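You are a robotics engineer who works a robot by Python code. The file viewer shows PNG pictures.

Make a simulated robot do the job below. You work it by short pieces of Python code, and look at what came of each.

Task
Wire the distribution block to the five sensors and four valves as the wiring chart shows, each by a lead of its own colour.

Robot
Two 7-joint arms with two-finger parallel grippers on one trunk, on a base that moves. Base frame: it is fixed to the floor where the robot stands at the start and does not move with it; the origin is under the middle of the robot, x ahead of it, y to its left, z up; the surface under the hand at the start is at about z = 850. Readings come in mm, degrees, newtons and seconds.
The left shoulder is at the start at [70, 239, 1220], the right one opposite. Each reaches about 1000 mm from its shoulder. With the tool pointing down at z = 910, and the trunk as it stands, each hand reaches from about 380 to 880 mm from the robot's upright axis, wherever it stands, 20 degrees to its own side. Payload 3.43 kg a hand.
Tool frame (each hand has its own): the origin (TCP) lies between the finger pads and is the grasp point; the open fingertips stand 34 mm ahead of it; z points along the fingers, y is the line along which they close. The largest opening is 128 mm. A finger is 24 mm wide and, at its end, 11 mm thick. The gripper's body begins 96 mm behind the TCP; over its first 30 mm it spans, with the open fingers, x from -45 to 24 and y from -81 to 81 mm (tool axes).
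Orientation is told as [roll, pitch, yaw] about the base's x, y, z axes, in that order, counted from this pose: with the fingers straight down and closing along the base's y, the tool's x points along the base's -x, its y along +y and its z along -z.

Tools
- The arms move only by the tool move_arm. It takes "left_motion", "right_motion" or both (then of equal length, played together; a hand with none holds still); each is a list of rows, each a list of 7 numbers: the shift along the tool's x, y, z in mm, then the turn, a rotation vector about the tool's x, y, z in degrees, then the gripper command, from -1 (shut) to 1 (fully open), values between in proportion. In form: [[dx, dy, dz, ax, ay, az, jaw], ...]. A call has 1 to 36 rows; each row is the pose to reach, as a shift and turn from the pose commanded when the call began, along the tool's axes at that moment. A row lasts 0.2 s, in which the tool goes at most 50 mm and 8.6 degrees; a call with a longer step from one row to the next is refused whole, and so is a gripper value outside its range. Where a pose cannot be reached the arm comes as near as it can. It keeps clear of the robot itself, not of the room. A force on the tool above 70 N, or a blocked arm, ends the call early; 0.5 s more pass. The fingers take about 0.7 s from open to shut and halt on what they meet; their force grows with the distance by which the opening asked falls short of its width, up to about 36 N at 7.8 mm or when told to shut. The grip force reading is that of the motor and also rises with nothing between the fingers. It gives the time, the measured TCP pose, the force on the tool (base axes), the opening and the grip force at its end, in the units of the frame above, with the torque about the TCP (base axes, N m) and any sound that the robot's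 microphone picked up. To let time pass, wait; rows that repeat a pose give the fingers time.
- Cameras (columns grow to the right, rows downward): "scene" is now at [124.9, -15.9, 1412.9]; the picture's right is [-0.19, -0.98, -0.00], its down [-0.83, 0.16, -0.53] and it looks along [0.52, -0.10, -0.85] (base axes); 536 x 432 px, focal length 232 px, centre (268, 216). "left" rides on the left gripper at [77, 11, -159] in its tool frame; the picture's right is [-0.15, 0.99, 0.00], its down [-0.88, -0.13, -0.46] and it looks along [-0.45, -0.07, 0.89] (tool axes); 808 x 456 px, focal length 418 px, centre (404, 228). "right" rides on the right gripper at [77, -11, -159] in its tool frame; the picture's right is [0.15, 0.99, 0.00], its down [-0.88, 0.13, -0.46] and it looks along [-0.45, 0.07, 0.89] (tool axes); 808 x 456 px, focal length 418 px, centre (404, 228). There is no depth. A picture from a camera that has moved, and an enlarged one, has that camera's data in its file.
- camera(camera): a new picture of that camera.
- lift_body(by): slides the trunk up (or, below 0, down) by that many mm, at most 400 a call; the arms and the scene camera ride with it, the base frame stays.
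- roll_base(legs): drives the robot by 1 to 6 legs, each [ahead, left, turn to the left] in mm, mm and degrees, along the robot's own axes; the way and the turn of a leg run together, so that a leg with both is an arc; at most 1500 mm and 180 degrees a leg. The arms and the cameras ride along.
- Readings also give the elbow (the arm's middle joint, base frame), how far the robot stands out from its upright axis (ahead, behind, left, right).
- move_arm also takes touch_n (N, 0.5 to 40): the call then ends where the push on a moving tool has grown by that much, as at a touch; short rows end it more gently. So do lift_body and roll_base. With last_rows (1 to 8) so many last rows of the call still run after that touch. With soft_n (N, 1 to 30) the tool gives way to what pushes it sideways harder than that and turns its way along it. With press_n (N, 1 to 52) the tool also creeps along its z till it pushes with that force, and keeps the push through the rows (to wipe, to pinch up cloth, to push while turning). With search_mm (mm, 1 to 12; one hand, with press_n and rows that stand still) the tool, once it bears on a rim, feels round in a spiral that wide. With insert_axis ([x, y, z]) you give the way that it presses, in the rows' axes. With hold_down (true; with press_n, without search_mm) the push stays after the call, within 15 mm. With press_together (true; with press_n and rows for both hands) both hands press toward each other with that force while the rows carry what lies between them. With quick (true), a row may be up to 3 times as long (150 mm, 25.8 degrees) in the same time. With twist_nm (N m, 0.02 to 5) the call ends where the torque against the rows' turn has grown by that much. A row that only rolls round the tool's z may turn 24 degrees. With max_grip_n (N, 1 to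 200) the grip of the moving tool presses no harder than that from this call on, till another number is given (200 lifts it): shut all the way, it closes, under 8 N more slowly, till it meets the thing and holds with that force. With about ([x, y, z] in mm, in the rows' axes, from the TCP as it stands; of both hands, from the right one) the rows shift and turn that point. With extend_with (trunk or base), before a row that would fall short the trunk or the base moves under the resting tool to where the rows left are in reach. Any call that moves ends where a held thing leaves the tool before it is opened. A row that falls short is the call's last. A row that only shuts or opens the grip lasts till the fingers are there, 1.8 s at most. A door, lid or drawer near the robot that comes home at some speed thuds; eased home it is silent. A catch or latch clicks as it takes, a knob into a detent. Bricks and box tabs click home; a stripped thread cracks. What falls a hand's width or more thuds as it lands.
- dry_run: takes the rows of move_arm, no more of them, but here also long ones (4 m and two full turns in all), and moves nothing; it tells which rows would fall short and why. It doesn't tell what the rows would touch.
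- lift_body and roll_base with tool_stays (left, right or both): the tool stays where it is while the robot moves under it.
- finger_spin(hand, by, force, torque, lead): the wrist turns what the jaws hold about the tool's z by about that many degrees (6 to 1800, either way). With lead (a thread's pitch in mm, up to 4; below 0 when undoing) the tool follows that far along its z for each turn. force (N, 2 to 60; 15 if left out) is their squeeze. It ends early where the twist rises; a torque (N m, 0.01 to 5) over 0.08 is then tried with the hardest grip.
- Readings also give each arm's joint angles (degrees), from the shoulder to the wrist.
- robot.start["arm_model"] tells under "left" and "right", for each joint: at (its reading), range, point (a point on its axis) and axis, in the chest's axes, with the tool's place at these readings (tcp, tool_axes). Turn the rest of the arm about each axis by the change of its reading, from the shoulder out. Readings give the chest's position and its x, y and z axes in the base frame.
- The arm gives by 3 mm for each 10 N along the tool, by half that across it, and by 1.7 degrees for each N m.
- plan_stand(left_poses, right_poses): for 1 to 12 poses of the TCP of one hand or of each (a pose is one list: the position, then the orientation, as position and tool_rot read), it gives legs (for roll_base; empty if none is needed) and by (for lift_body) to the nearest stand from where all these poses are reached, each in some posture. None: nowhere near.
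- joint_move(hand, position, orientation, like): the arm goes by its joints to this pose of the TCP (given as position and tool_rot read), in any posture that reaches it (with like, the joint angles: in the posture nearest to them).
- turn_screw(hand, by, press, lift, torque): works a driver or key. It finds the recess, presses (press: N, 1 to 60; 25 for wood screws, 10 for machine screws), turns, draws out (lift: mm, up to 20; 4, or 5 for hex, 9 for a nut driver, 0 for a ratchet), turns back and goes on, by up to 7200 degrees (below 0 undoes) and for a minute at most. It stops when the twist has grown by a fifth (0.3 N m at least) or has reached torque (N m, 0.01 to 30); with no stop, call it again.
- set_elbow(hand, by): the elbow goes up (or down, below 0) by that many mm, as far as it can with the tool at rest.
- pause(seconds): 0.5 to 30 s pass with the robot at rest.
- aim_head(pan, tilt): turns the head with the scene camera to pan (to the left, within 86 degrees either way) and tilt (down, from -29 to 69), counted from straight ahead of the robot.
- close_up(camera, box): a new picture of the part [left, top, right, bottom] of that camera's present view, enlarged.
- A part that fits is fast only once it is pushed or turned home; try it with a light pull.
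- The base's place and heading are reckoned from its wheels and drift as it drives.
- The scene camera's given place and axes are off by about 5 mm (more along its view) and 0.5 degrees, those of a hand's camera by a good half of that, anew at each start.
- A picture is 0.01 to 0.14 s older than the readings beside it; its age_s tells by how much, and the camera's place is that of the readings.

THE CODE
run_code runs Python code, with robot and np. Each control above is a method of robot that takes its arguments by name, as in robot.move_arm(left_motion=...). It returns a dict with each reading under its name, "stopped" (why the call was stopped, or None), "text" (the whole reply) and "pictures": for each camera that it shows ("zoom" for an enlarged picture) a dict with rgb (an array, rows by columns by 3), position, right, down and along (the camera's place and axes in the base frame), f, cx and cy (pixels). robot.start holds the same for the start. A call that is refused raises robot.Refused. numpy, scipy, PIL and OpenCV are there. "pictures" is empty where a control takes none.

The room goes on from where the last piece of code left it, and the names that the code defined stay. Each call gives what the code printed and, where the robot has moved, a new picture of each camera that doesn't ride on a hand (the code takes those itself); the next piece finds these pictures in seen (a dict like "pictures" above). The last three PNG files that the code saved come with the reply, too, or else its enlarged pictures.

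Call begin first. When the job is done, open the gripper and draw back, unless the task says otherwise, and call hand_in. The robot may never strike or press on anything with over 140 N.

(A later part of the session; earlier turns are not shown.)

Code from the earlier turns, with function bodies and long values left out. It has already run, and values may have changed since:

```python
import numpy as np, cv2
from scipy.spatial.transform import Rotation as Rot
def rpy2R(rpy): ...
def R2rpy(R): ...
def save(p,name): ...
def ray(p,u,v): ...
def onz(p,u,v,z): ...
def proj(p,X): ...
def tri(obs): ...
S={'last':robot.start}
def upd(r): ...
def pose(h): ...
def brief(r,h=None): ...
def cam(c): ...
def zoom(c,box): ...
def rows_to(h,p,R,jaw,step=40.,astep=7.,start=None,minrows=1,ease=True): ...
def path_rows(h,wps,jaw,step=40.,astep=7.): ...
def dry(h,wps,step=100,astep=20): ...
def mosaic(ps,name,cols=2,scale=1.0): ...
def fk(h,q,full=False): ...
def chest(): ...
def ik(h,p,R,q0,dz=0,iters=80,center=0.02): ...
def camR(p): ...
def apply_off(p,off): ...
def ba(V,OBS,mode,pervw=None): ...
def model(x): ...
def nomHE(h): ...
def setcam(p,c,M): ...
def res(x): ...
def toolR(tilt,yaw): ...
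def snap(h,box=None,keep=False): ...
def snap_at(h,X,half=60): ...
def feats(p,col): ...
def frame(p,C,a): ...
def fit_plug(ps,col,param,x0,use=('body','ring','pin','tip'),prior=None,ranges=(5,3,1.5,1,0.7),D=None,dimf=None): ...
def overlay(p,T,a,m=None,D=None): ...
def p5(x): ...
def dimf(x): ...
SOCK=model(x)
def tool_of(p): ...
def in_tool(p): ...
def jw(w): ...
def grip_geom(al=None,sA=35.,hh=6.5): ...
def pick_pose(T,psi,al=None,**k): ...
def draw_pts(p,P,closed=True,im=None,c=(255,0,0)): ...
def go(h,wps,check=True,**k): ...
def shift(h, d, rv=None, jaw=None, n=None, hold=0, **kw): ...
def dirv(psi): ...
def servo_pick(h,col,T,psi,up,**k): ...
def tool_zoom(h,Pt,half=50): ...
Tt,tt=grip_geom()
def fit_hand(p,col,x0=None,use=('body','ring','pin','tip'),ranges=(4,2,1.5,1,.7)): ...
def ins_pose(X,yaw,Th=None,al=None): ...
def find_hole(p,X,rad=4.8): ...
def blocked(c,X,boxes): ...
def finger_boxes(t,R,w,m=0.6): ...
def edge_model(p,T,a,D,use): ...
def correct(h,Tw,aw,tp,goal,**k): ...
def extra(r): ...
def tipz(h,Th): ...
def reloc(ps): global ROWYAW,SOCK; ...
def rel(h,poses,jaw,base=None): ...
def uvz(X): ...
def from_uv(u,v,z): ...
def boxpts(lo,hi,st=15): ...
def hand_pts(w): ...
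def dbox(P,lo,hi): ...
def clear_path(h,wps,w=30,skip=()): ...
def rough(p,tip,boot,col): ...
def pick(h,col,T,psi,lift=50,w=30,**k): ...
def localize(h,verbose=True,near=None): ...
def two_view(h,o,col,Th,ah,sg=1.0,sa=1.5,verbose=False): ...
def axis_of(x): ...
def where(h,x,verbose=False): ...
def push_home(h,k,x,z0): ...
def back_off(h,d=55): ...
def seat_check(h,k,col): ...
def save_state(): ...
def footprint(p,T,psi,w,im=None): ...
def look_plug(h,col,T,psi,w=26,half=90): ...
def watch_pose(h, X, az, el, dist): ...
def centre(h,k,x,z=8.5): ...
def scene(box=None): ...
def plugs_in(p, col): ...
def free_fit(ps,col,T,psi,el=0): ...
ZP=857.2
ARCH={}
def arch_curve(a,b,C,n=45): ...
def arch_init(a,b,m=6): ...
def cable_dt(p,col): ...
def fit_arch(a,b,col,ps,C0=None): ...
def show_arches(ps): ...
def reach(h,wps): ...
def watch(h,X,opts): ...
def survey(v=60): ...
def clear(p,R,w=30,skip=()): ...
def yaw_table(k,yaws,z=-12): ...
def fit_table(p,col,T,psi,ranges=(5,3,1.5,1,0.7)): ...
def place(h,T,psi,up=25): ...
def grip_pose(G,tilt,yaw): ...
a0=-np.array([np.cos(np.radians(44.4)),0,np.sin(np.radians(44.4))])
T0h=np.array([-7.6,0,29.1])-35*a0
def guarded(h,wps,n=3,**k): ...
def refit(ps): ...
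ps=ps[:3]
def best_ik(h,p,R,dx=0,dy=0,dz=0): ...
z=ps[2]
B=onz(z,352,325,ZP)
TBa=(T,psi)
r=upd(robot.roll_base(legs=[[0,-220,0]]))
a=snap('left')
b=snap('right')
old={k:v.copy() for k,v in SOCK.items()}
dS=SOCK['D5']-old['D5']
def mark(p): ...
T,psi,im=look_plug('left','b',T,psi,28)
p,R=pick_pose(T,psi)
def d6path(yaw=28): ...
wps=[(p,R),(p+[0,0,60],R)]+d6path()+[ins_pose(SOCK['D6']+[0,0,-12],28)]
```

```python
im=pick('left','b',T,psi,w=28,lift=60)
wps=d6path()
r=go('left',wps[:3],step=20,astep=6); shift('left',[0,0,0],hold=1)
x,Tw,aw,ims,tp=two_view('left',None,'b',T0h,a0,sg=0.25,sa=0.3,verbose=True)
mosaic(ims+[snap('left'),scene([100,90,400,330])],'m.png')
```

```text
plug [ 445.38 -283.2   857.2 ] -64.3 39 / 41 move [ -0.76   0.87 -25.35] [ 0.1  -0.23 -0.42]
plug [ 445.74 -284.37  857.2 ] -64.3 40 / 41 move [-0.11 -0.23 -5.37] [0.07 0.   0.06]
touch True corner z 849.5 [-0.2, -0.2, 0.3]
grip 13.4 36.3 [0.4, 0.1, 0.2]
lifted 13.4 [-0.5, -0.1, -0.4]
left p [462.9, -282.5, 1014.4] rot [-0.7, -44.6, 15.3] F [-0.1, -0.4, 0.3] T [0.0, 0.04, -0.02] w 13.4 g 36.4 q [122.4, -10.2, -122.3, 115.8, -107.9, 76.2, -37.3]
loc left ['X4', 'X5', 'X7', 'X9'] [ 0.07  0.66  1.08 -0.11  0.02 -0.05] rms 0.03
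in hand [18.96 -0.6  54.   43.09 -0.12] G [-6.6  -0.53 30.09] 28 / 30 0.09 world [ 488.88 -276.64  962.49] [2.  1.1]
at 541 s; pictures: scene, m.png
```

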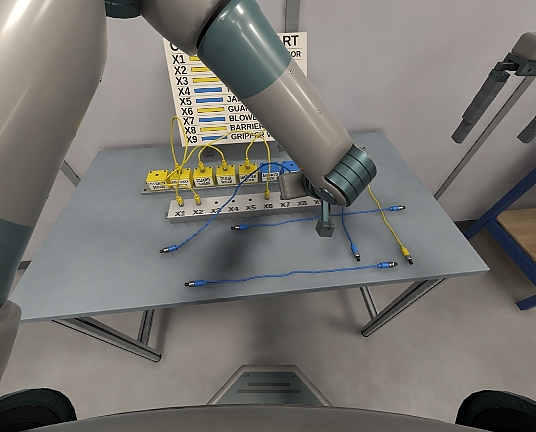

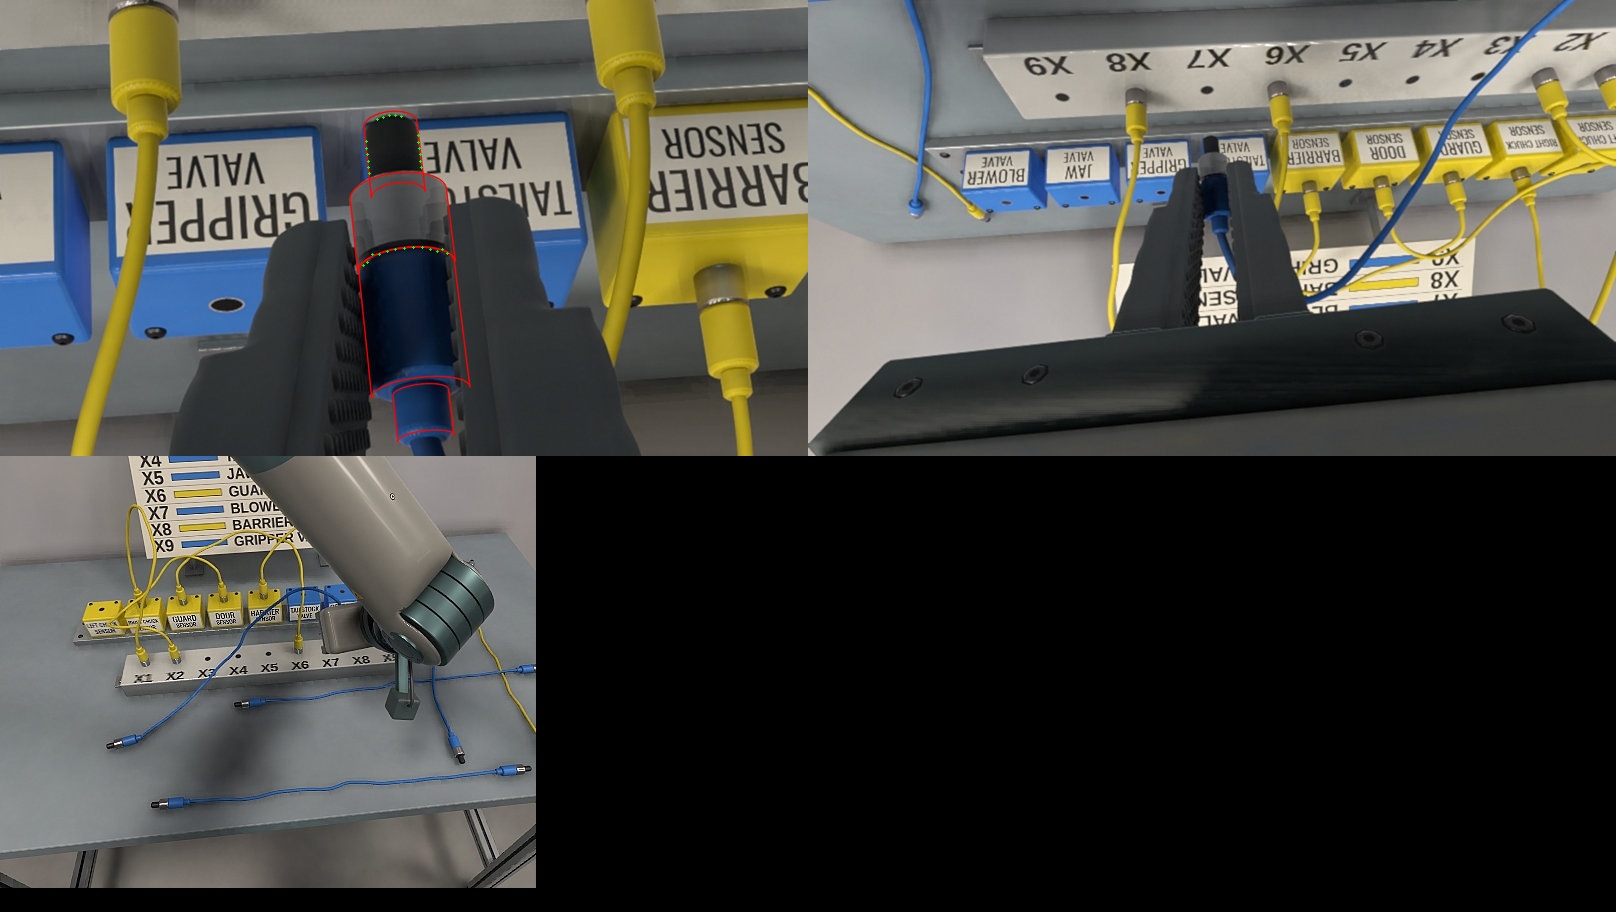

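```python
watch('right',Tw+[0,0,15],[(-95,28,560),(-105,30,560),(-115,30,560),(-120,35,560)])
x,Tw,aw,ims,tp=two_view('left','right','b',T0h,a0,verbose=True)
mosaic(ims+[snap('right')],'m.png')
```

```text
watch right -120 35 560 [ 324.26 -542.34 1207.65]
loc left ['X4', 'X5', 'X7', 'X9'] [ 0.07  0.65  1.02 -0.11  0.02 -0.05] rms 0.02
loc right ['X9'] [ 0.21 -0.12  0.01  0.03  0.06  0.02] rms 0.02
in hand [18.74 -0.6  54.48 43.48 -0.57] G [-6.65 -0.25 30.4 ] 47 / 49 0.08 world [ 489.29 -276.48  962.26] [1.5 1.5]
at 544 s; pictures: scene, m.png
```

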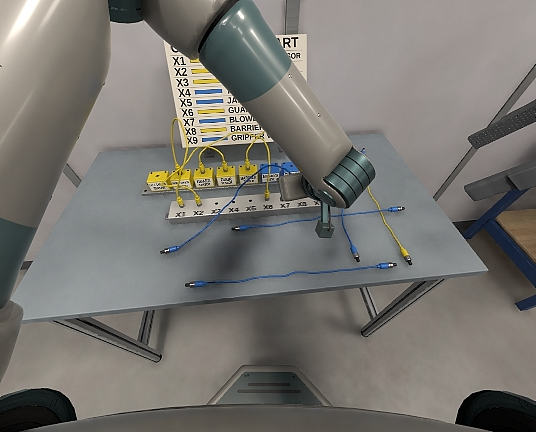

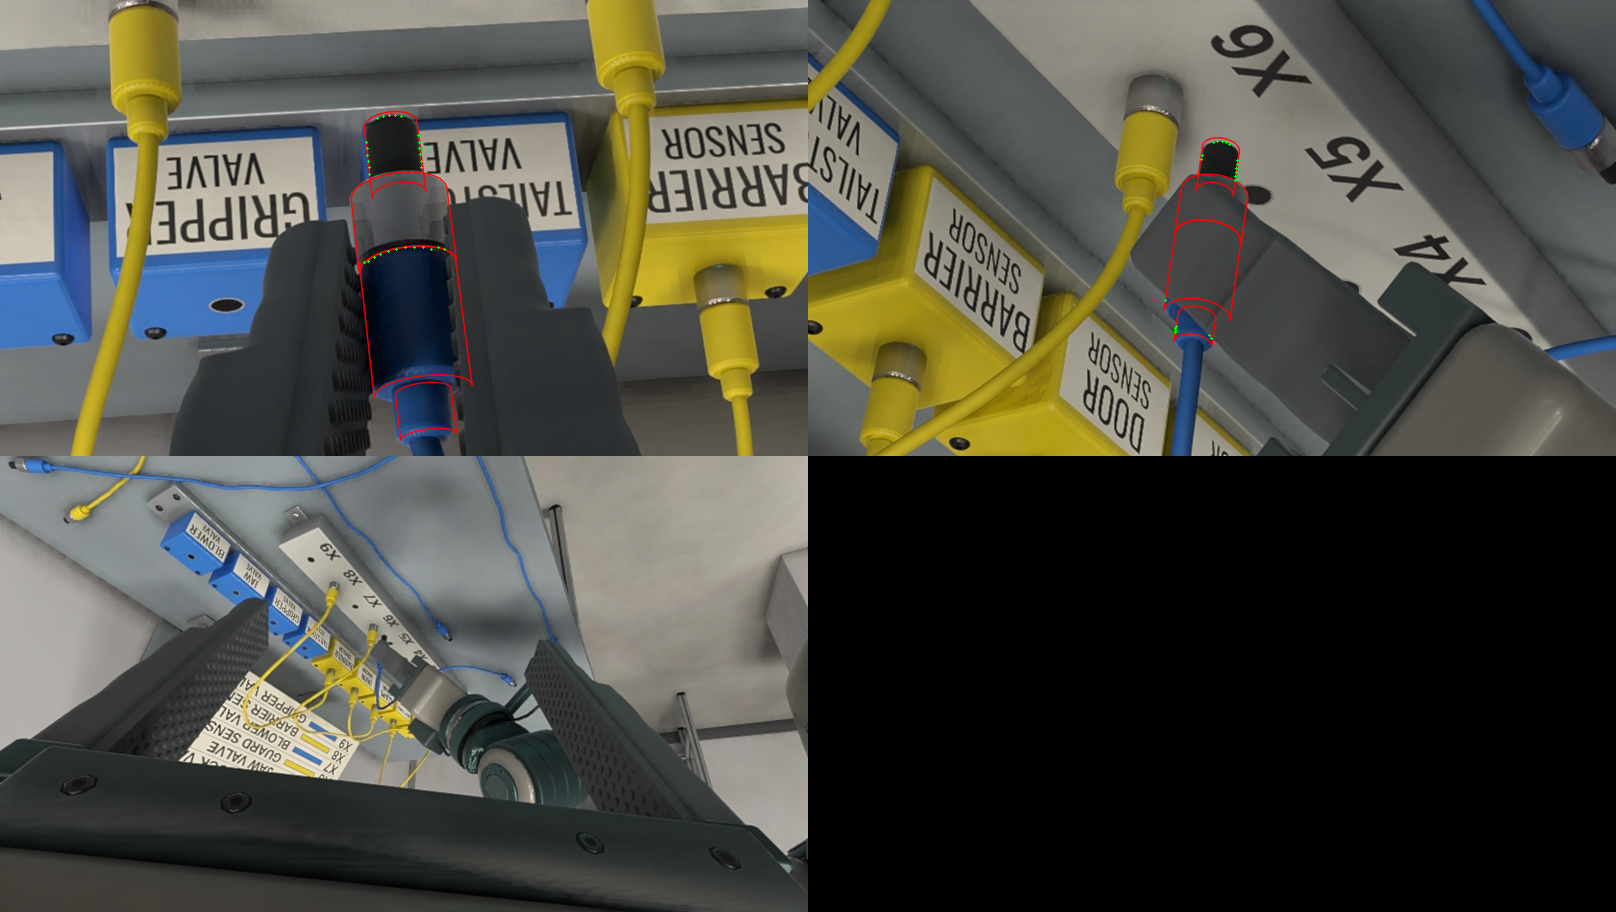

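```python
_fh2=find_hole
def find_hole(p,X,rad=4.8):
    if '_g' not in p: p['_g']=p['rgb'].astype(float).max(2)
    for r_ in(rad,rad-0.3):
        f=_fh2(p,X,r_)
        if f is not None: return f
x[4]=-0.2
guarded('left',d6path()[3:]); shift('left',[0,0,0],hold=1)
Tw,aw,tp=where('left',x,True); print(Tw-SOCK['D6'],S['last']['left_force'])
mosaic([snap('left'),snap('right'),snap_at('right',SOCK['D6']+[0,0,50],130),snap_at('left',SOCK['D6']+[0,0,15],60)],'m.png')
```

```text
loc left ['D6', 'D7'] [-0.03  0.84  0.28 -0.06 -0.01  0.02] rms 0.04
[ 3.17  1.34 12.99] [0.0, -0.4, 0.0]
at 554 s; pictures: scene, m.png
```

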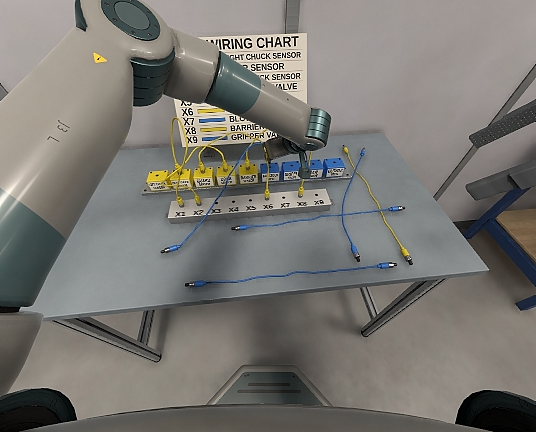

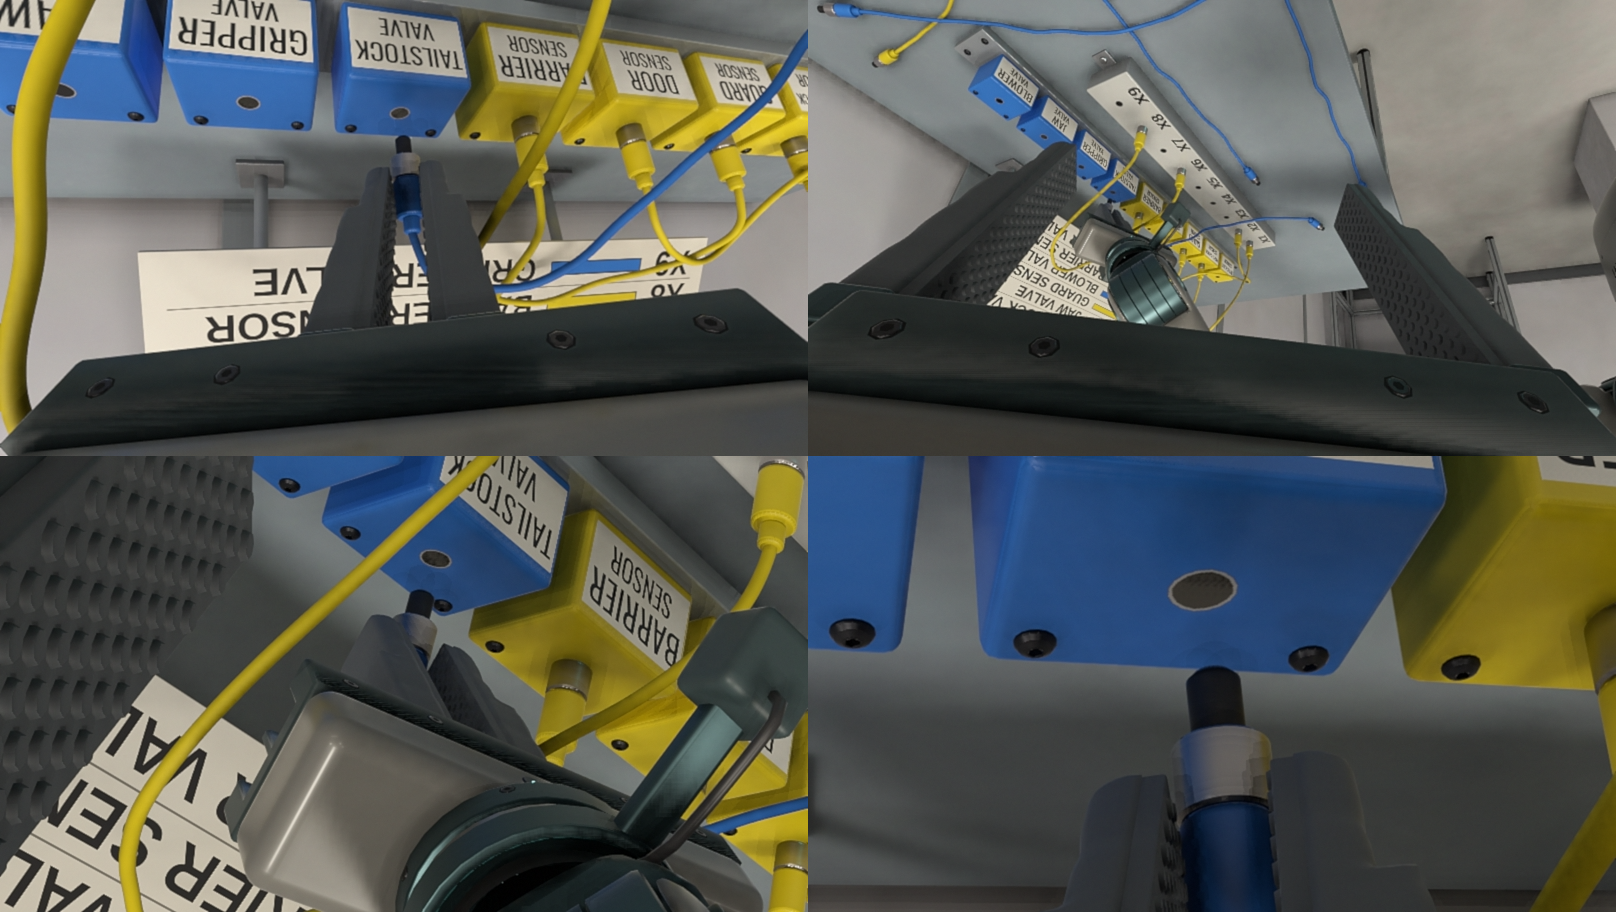

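```python
e=centre('left','D6',x)
push_home('left','D6',x,e[2])
b=snap_at('right',SOCK['D6']+[0,0,70],160)
t,Rr=pose('left'); guarded('left',[(t-Rr[:,2]*45,Rr)]); shift('left',[0,0,0],hold=1)
a=seat_check('left','D6','b')
mosaic([b,a,snap('left'),snap_at('right',SOCK['D6']+[0,0,70],160)],'m.png')
```

```text
off [-0.23 -0.25  8.93] [0.2 0.3] holes 2
fed [-0.44 -0.04 -1.55] [-0.1, 0.7, 2.1] None None
  push [-0.03 -0.   -3.42] [0.63, 0.42, 3.7] 
  push [-2.01 -0.09 -4.35] [1.57, 0.3, 3.13] 
  push [ 0.2   0.04 -6.4 ] [1.56, -0.01, 6.4] 
  push [ 0.2   0.02 -7.29] [-0.39, 1.35, 8.48] 
  push [-0.16 -0.04 -7.83] [-0.95, 1.96, 10.85] 
  push [ -0.29  -0.03 -11.29] [-0.79, 2.74, 8.89] snap
  push [ -0.42  -0.03 -11.66] [-0.48, 2.78, 11.41] 
  push [ -0.12   0.02 -11.8 ] [-1.1, 2.37, 14.92] 
pull [2.91, -0.44, -3.69] depth [ -1.12  -0.07 -11.37]
at 570 s; pictures: scene, m.png
```

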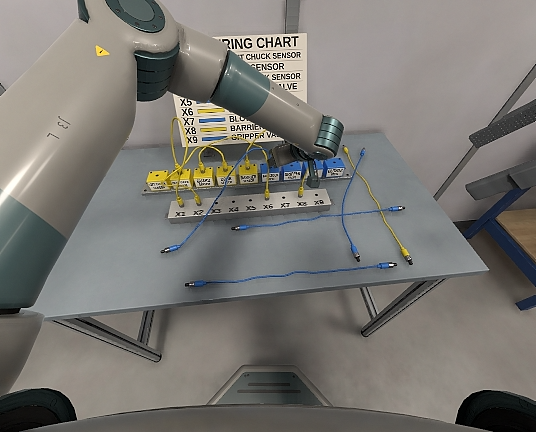

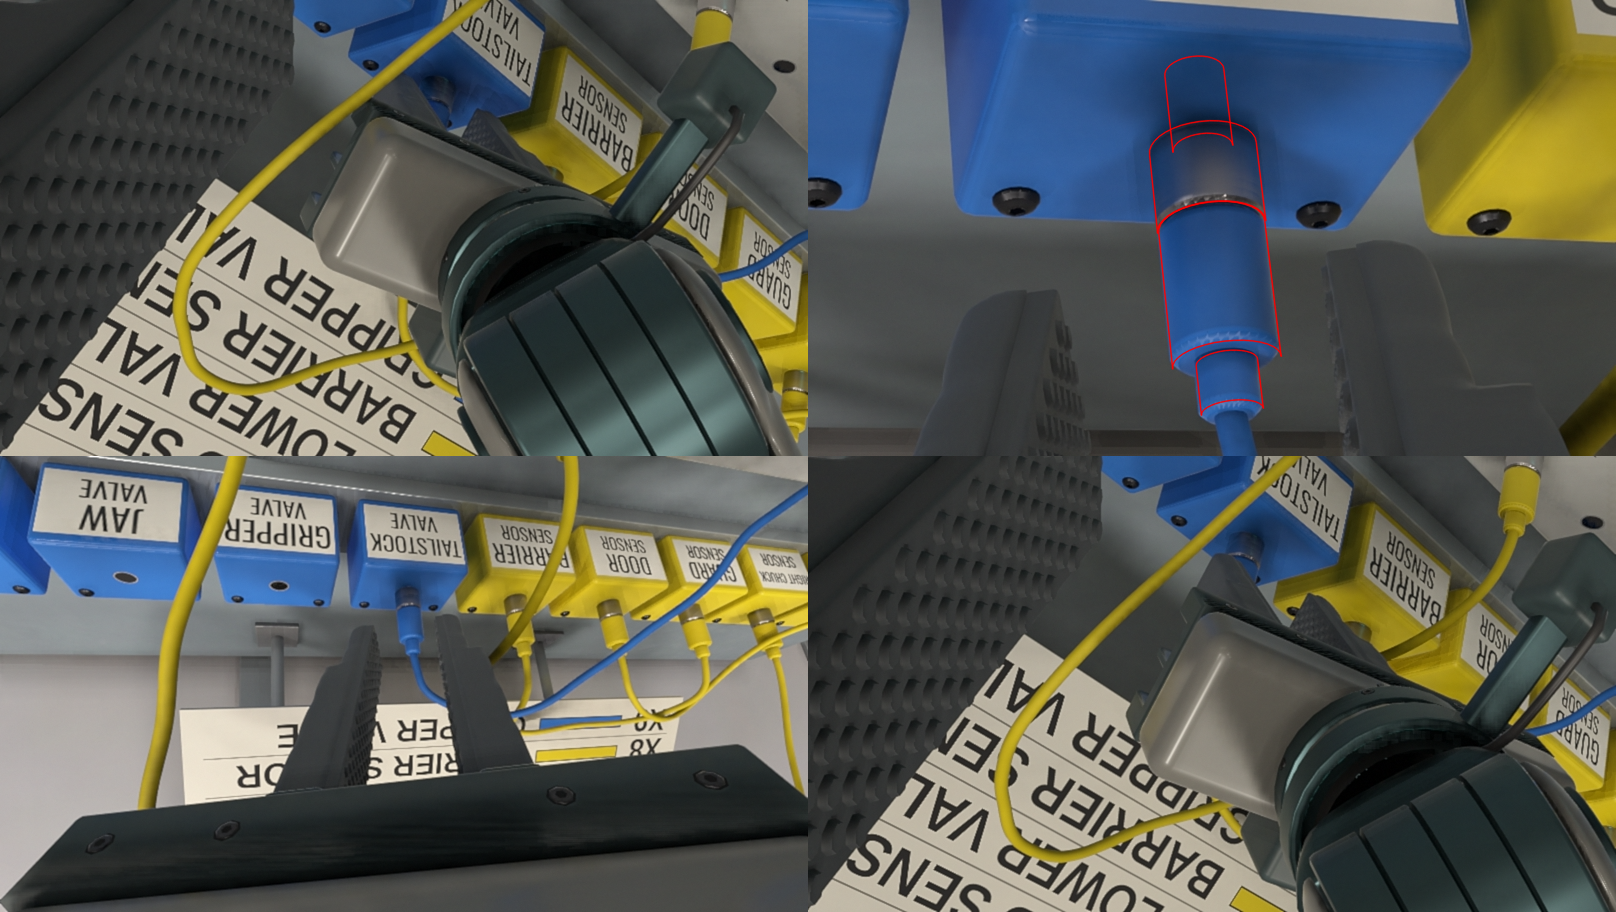

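```python
t,Rr=pose('left'); guarded('left',[(t-Rr[:,2]*60,Rr),(t-Rr[:,2]*80-np.array([70,0,0]),Rr)])
go('right',[(np.array([400,-650,1180.]),toolR(0,10))],quiet=True)
go('left',[(np.array([380,-150,1150.]),toolR(15,0)),(np.array([340,40,1070.]),toolR(-10,-40))],quiet=True,jaw=1.0); shift('left',[0,0,0],hold=1)
pf,oh=localize('left'); z=scene([100,90,400,330])
T=onz(z,107,291,ZP); B=onz(z,140,281,ZP); psi=np.degrees(np.arctan2(*(T-B)[1::-1])); print(T,psi)
T,psi,im=look_plug('left','b',T,psi,28)
p,R=pick_pose(T,psi)
wps=[(p+[0,0,90],R),(p,R),(p+[0,0,60],R),grip_pose([380,-20,1000],0,-20),ins_pose(SOCK['X4']+[-50,0,60],6),ins_pose(SOCK['X4']+[0,0,-12],6)]
print(dry('left',wps)['text'],clear_path('left',wps,14))
mosaic([pf,im,z],'m.png')
```

```text
loc left [] [0. 0. 0. 0. 0. 0.] rms None
[370.91  79.01 857.2 ] 111.45366943420349
plug [371.46  78.4  857.2 ] 112.2 41 / 41
every row is in reach {'fblock': 6, 'bblock': 37, 'bplug': 23, 'bX1': 35, 'bX2': 31}
at 583 s; pictures: scene, m.png
```

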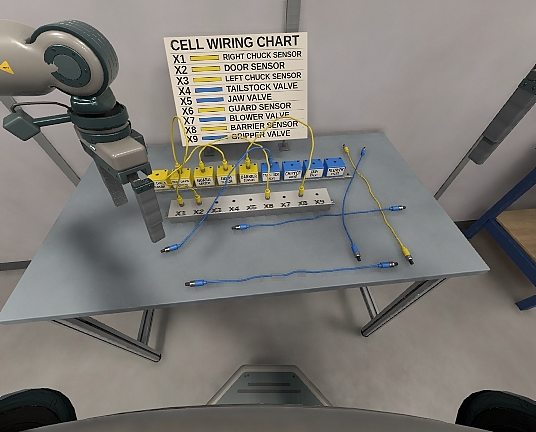

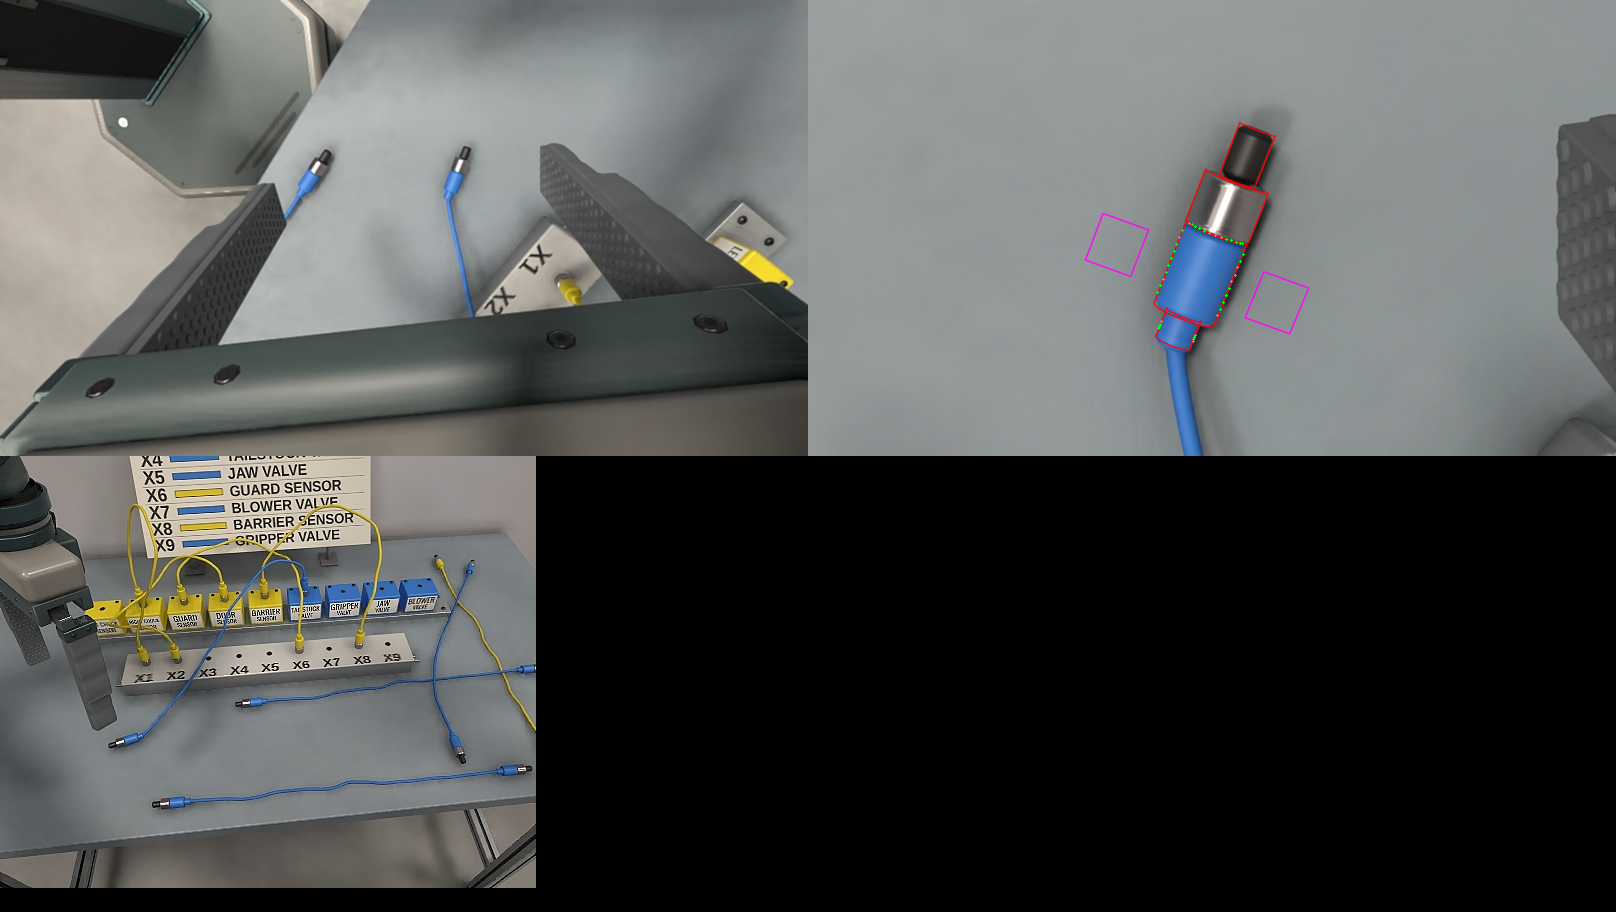

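```python
go('left',[(p+[0,0,90],R)],jaw=jw(28),quiet=True)
im=pick('left','b',T,psi,w=28,lift=60)
wps=[grip_pose([370,-20,1030],0,-25),grip_pose([380,-130,1060],35,0),ins_pose(SOCK['X4']+[-60,-15,90],0),ins_pose(SOCK['X4']+[0,0,15],0)]
print(clear_path('left',wps,14))
r=go('left',wps,step=20,astep=6); shift('left',[0,0,0],hold=1)
watch('right',SOCK['X4']+[0,0,20],[(-110,30,560),(-115,30,600),(-120,35,560)])
x,Tw,aw,ims,tp=two_view('left','right','b',T0h,a0,sg=0.4,sa=0.7,verbose=True); print(Tw-SOCK['X4'])
mosaic(ims+[snap('left'),snap('right')],'m.png')
```

```text
plug [372.89  75.23 857.2 ] 112.0 40 / 41 move [  1.13  -1.17 -24.37] [ 0.16 -0.17 -0.27]
plug [372.43  74.98 857.2 ] 112.7 40 / 41 move [-0.21  0.98 -4.44] [-0.01  0.33  0.84]
touch True corner z 849.9 [-0.4, -0.2, 0.9]
grip 13.6 36.1 [0.8, -0.1, 0.2]
lifted 13.6 [-0.8, 0.3, -0.6]
{'fblock': 33, 'bX1': 38, 'bX2': 59}
Traceback (most recent call last):
  File "code70", line 6, in <module>
    r=go('left',wps,step=20,astep=6); shift('left',[0,0,0],hold=1)
  File "code20", line 6, in go
    if 'every row is in reach' not in t: raise RuntimeError(t)
                                         ^^^^^^^^^^^^^^^^^^^^^
RuntimeError: left hand would fall short: row 9, 10, 11 (row 9: joint 4 at its end (1 is at the shoulder); short by 6.0 mm and 3.0 degrees; another posture of the arm reaches the last pose; with extend_with the robot looks for a place from which the rows are in reach)
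at 594 s; pictures: scene, 1037_zoom.png, 1040_zoom.png
```

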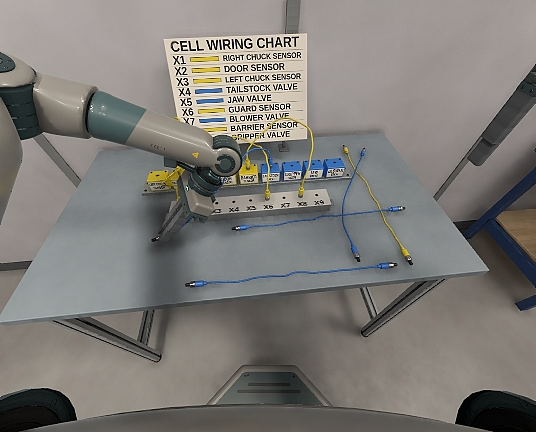

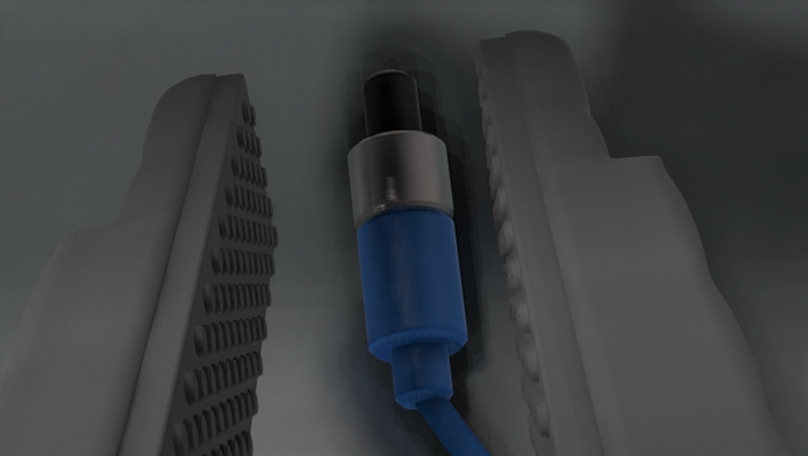

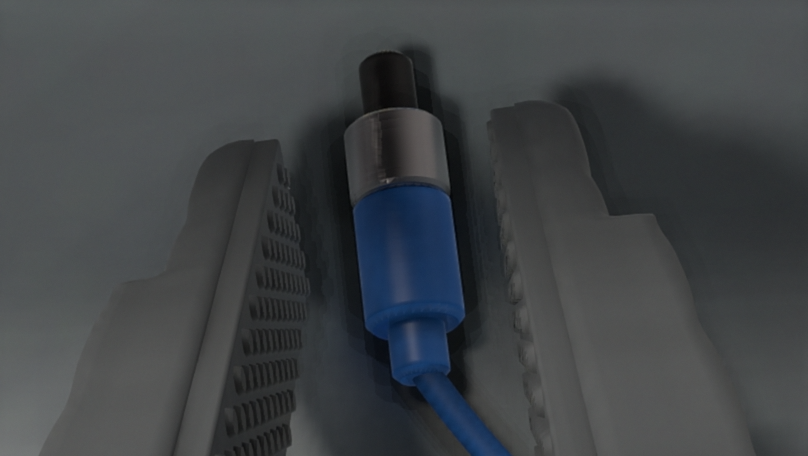

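```python
for yaw in(8,15):
    wps=[grip_pose([380,-20,1020],-5,-25),grip_pose([410,-130,1050],22,yaw),ins_pose(SOCK['X4']+[-35,-15,80],yaw),ins_pose(SOCK['X4']+[0,0,15],yaw)]
    ok=reach('left',wps+[ins_pose(SOCK['X4']+[0,0,-20],yaw),ins_pose(SOCK['X4']+[-50,0,40],yaw)]); print(yaw,ok,clear_path('left',wps,14))
    if ok: break
r=go('left',wps,step=20,astep=6); shift('left',[0,0,0],hold=1)
watch('right',SOCK['X4']+[0,0,20],[(-110,30,560),(-115,30,600),(-120,35,560)])
x,Tw,aw,ims,tp=two_view('left','right','b',T0h,a0,sg=0.4,sa=0.7,verbose=True); print(Tw-SOCK['X4'])
mosaic(ims+[snap('left'),snap('right')],'m.png')
```

```text
8 True {'fblock': 33, 'bX1': 35, 'bX2': 58}
left p [511.7, -111.1, 949.8] rot [-0.4, -45.3, 8.2] F [-0.3, -0.9, -0.4] T [-0.04, 0.01, 0.04] w 13.6 g 36.3 q [104.0, 20.9, -124.0, 128.1, -139.1, 83.0, -52.6]
watch right -115 30 600 [ 373.95 -434.61 1124.39]
loc left ['X3', 'X4', 'X5', 'X7'] [ 0.94  0.14  0.65 -0.02  0.12  0.02] rms 0.04
loc right ['X5', 'X7', 'D8', 'X9', 'D9'] [ 0.19  0.05  0.97 -0.01  0.07 -0.  ] rms 0.04
in hand [17.86 -0.44 53.95 43.76 -0.63] G [-7.42 -0.05 29.75] 55 / 57 0.08 world [ 538.02 -107.71  899.02] [0.7 1. ]
[ 0.62 -0.63 16.68]
at 604 s; pictures: scene, m.png
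```

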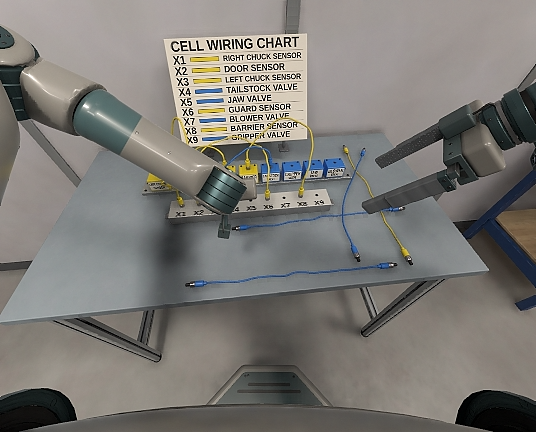

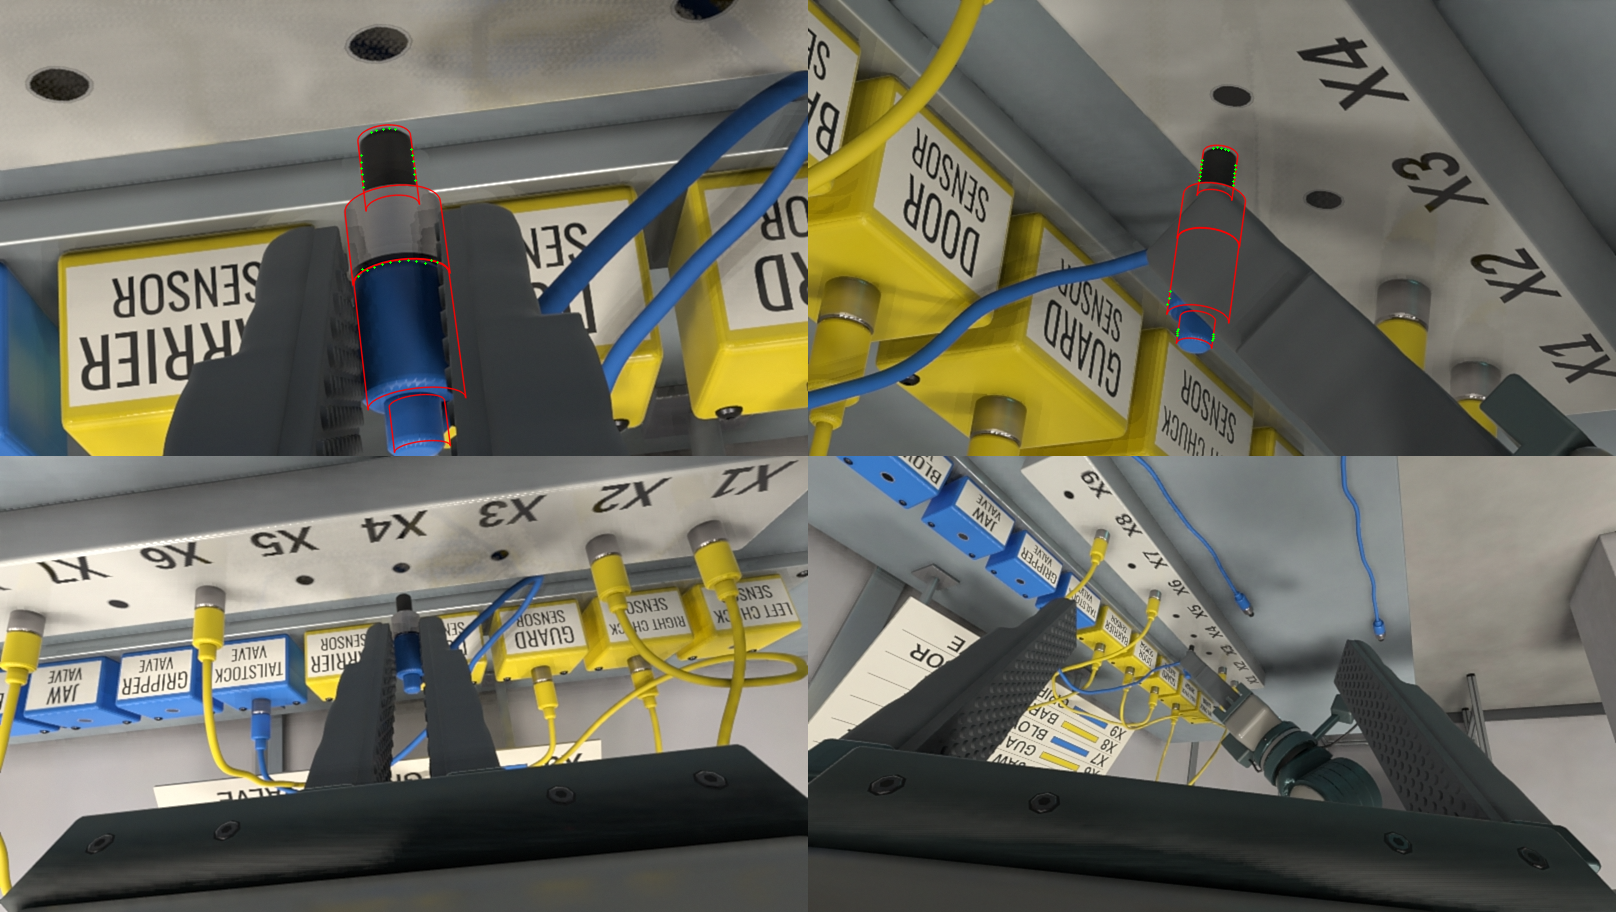

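```python
a=snap_at('left',Tw+[0,0,50],50); b=snap_at('right',Tw+[0,0,50],50); c=snap_at('left',Tw+[10,50,10],90)
mosaic([a,b,c,scene([190,130,290,230])],'m.png')
```

```text
at 604 s; pictures: m.png
```

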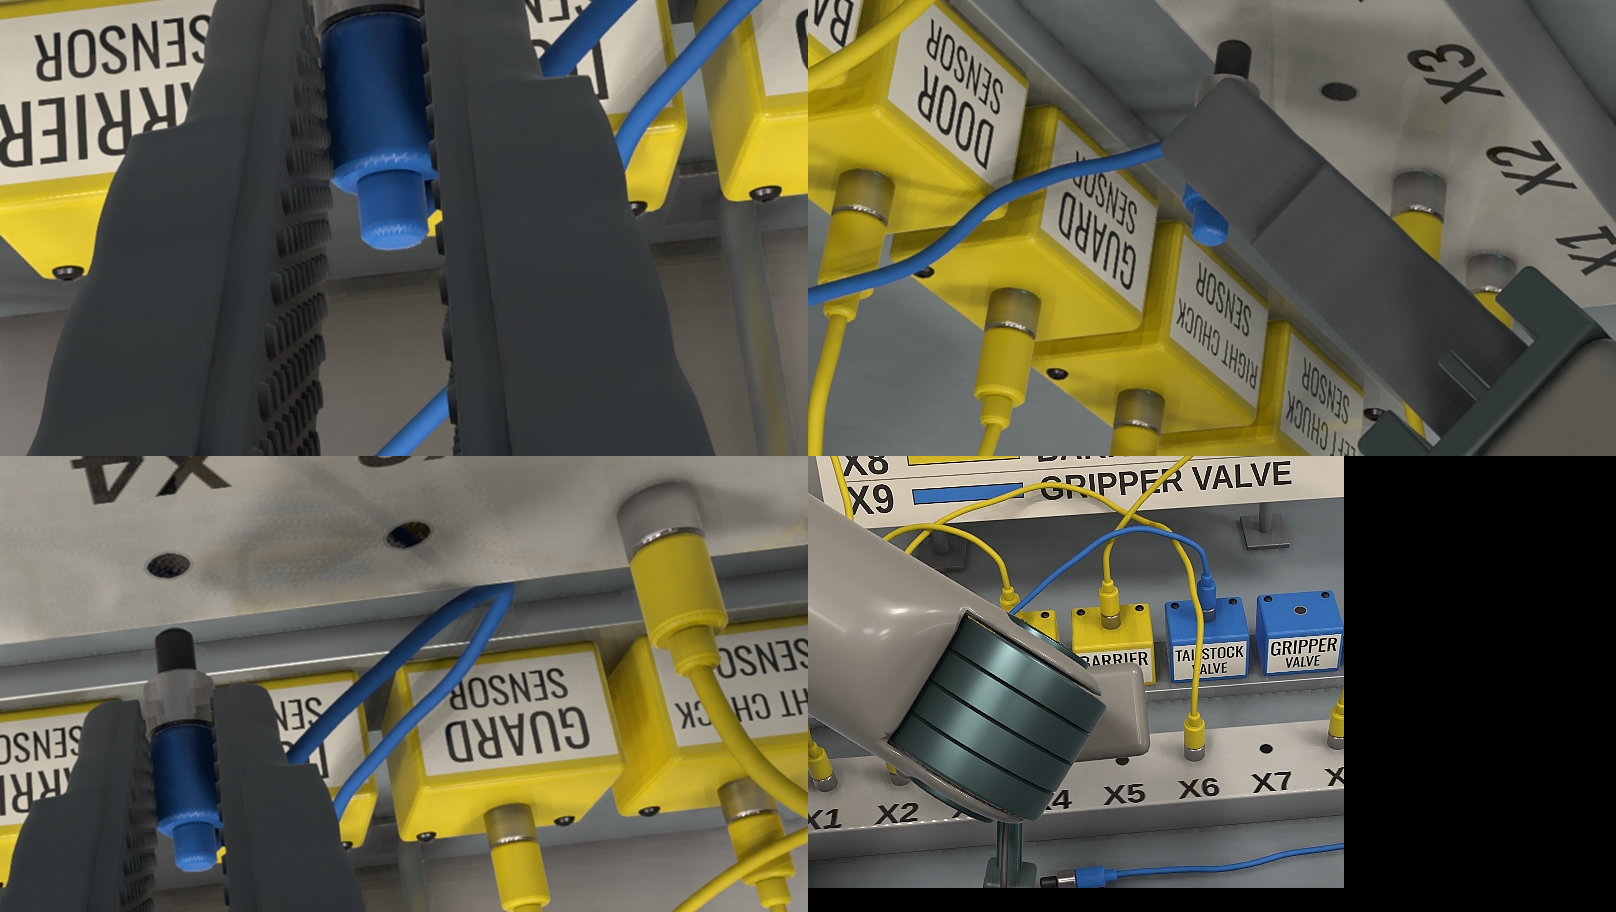

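```python
def boot_views():
    t,Rr=tool_of(snap('left')); B=t+Rr@(x[:3]+50*axis_of(x))
    return [snap_at('left',B,60),snap_at('right',B,110)]
guarded('left',[ins_pose(SOCK['X4']+[-30,0,90],8)]); shift('left',[0,0,0],hold=1); o=boot_views()
guarded('left',[grip_pose([420,-90,1030],10,-10),grip_pose([380,-30,980],-25,-30)]); shift('left',[0,0,0],hold=1); o+=boot_views()
mosaic(o+[snap('right'),scene([100,90,400,330])],'m.png')
```

```text
at 616 s; pictures: scene, m.png
```

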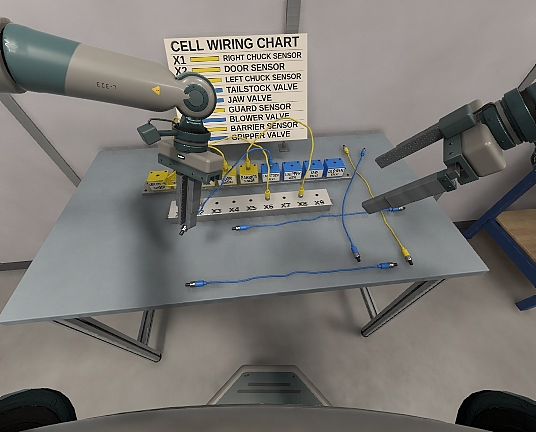

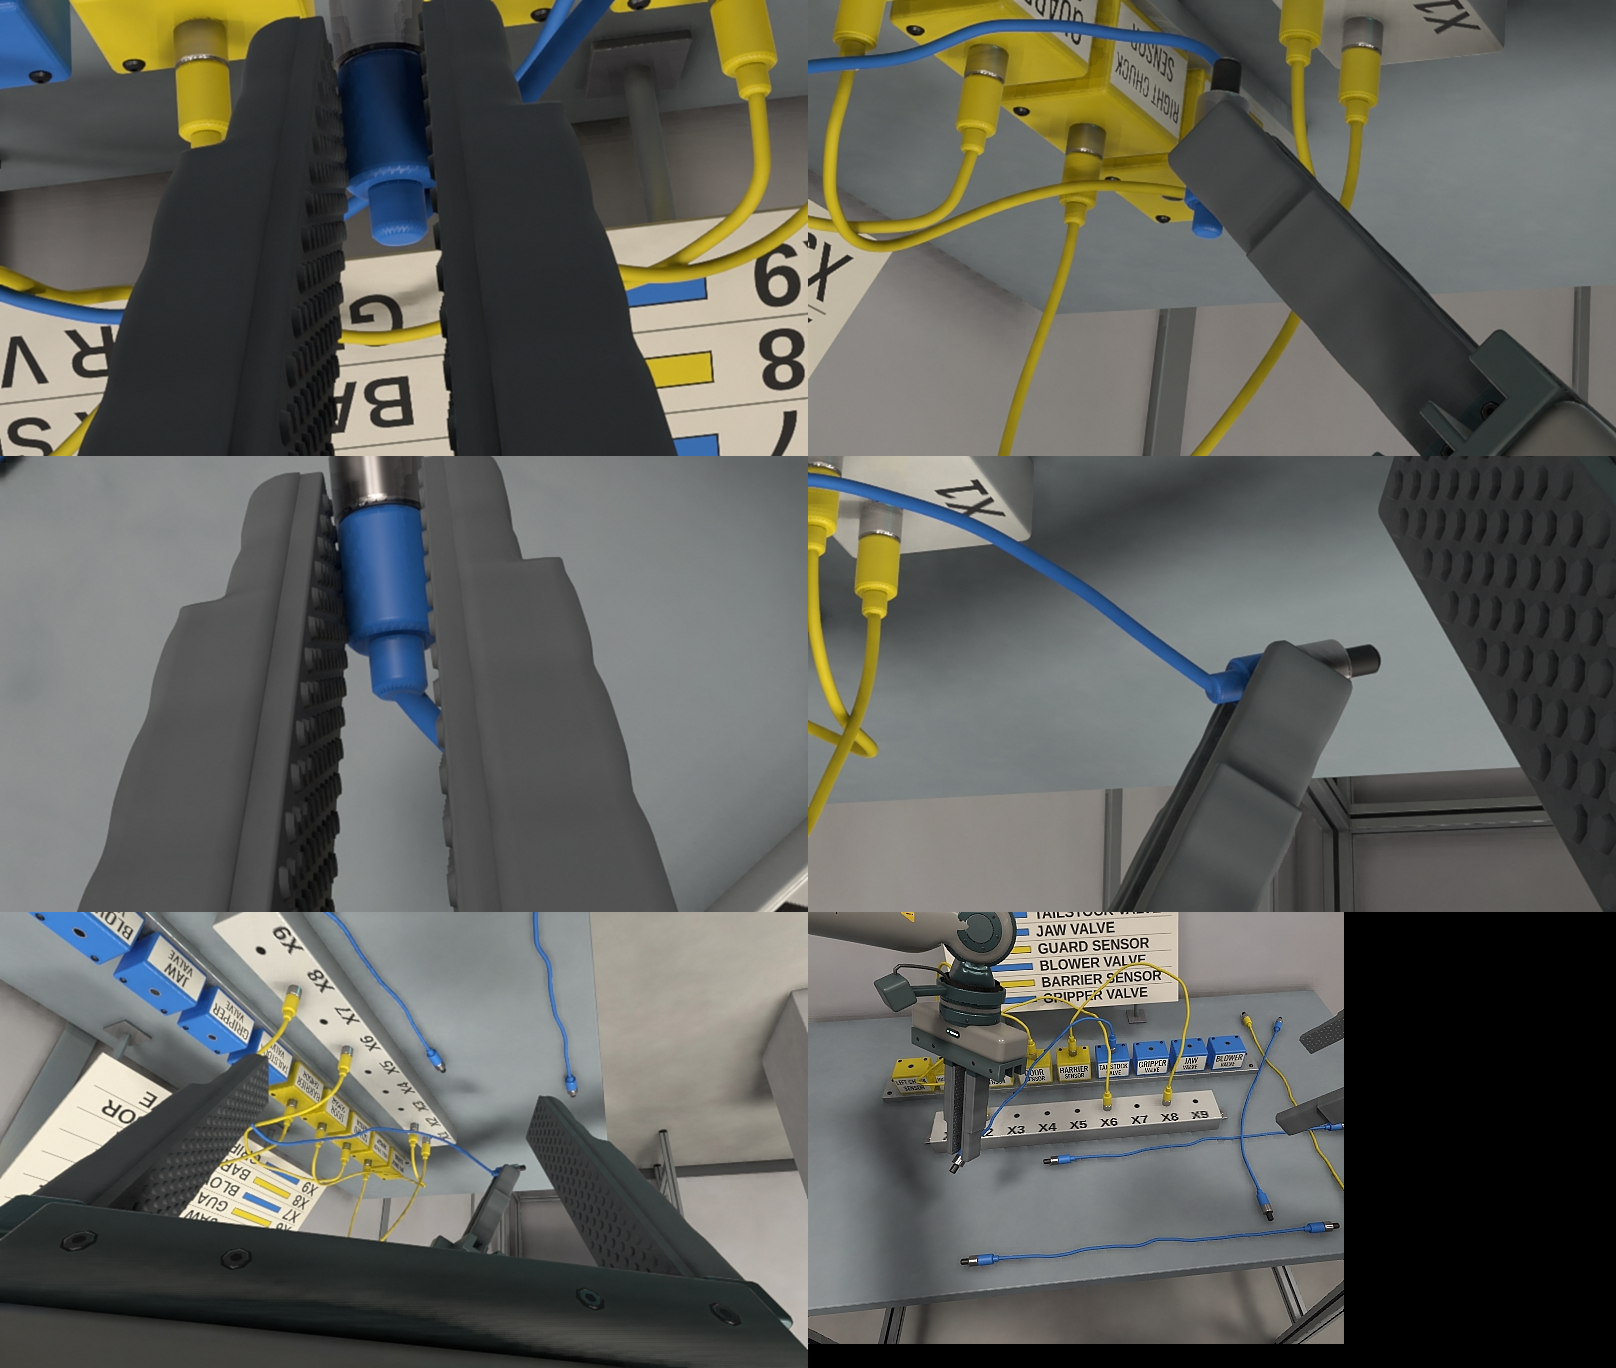

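```python
def rolled(G,tilt,yaw,roll):
    p,R=grip_pose(G,tilt,yaw); a=R@-tt; dR=Rot.from_rotvec(a*np.radians(roll)).as_matrix()
    return np.array(G)+dR@(p-np.array(G)),dR@R
G=[370,-30,1000]
for roll in(-90,-60,60,90):
    wps=[rolled(G,-25,-30,r_) for r_ in np.linspace(0,roll,5)]
    print(roll,reach('left',wps),clear_path('left',wps,14),wps[-1][0]-wps[-1][1][:,2]*236)
```

```text
-90 False {'bplug': 29, 'fX1': 33, 'bX1': -30, 'bX6': 50, 'fX2': 50, 'bX2': -8} [ 614.92   51.34 1062.4 ]
-60 False {'fX1': 55, 'bX1': -12, 'bX2': 43} [ 573.43   45.46 1153.03]
60 True {} [ 406.37 -243.9  1153.03]
90 True {} [ 422.01 -282.78 1062.4 ]
at 616 s; pictures: scene
```

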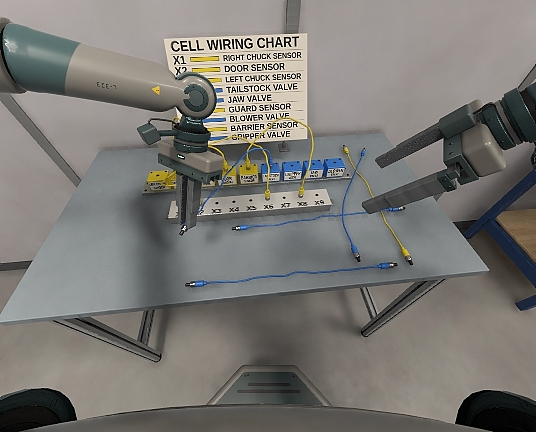

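```python
go('right',[(np.array([400,-650,1180.]),toolR(0,10))],quiet=True)
o=[]
for ro in(0,30,60,90):
    r=guarded('left',[rolled(G,-25,-30,ro)]); r=shift('left',[0,0,0],hold=2); print(ro,r['left_mean force'],r['left_wrist_torque'])
    t,Rr=tool_of(snap('left')); B=t+Rr@(x[:3]+55*axis_of(x)); o.append(snap_at('left',B,75))
mosaic(o+[scene([120,110,320,270])],'m.png')
```

```text
0 [0.22, 0.49, 0.07] [0.06, 0.03, -0.01]
30 [0.06, 0.16, -0.22] [0.0, -0.01, -0.01]
60 [-0.21, -0.18, -0.03] [-0.04, 0.05, 0.03]
90 [-0.18, -0.08, -0.07] [0.0, -0.03, -0.02]
at 629 s; pictures: scene, m.png
```

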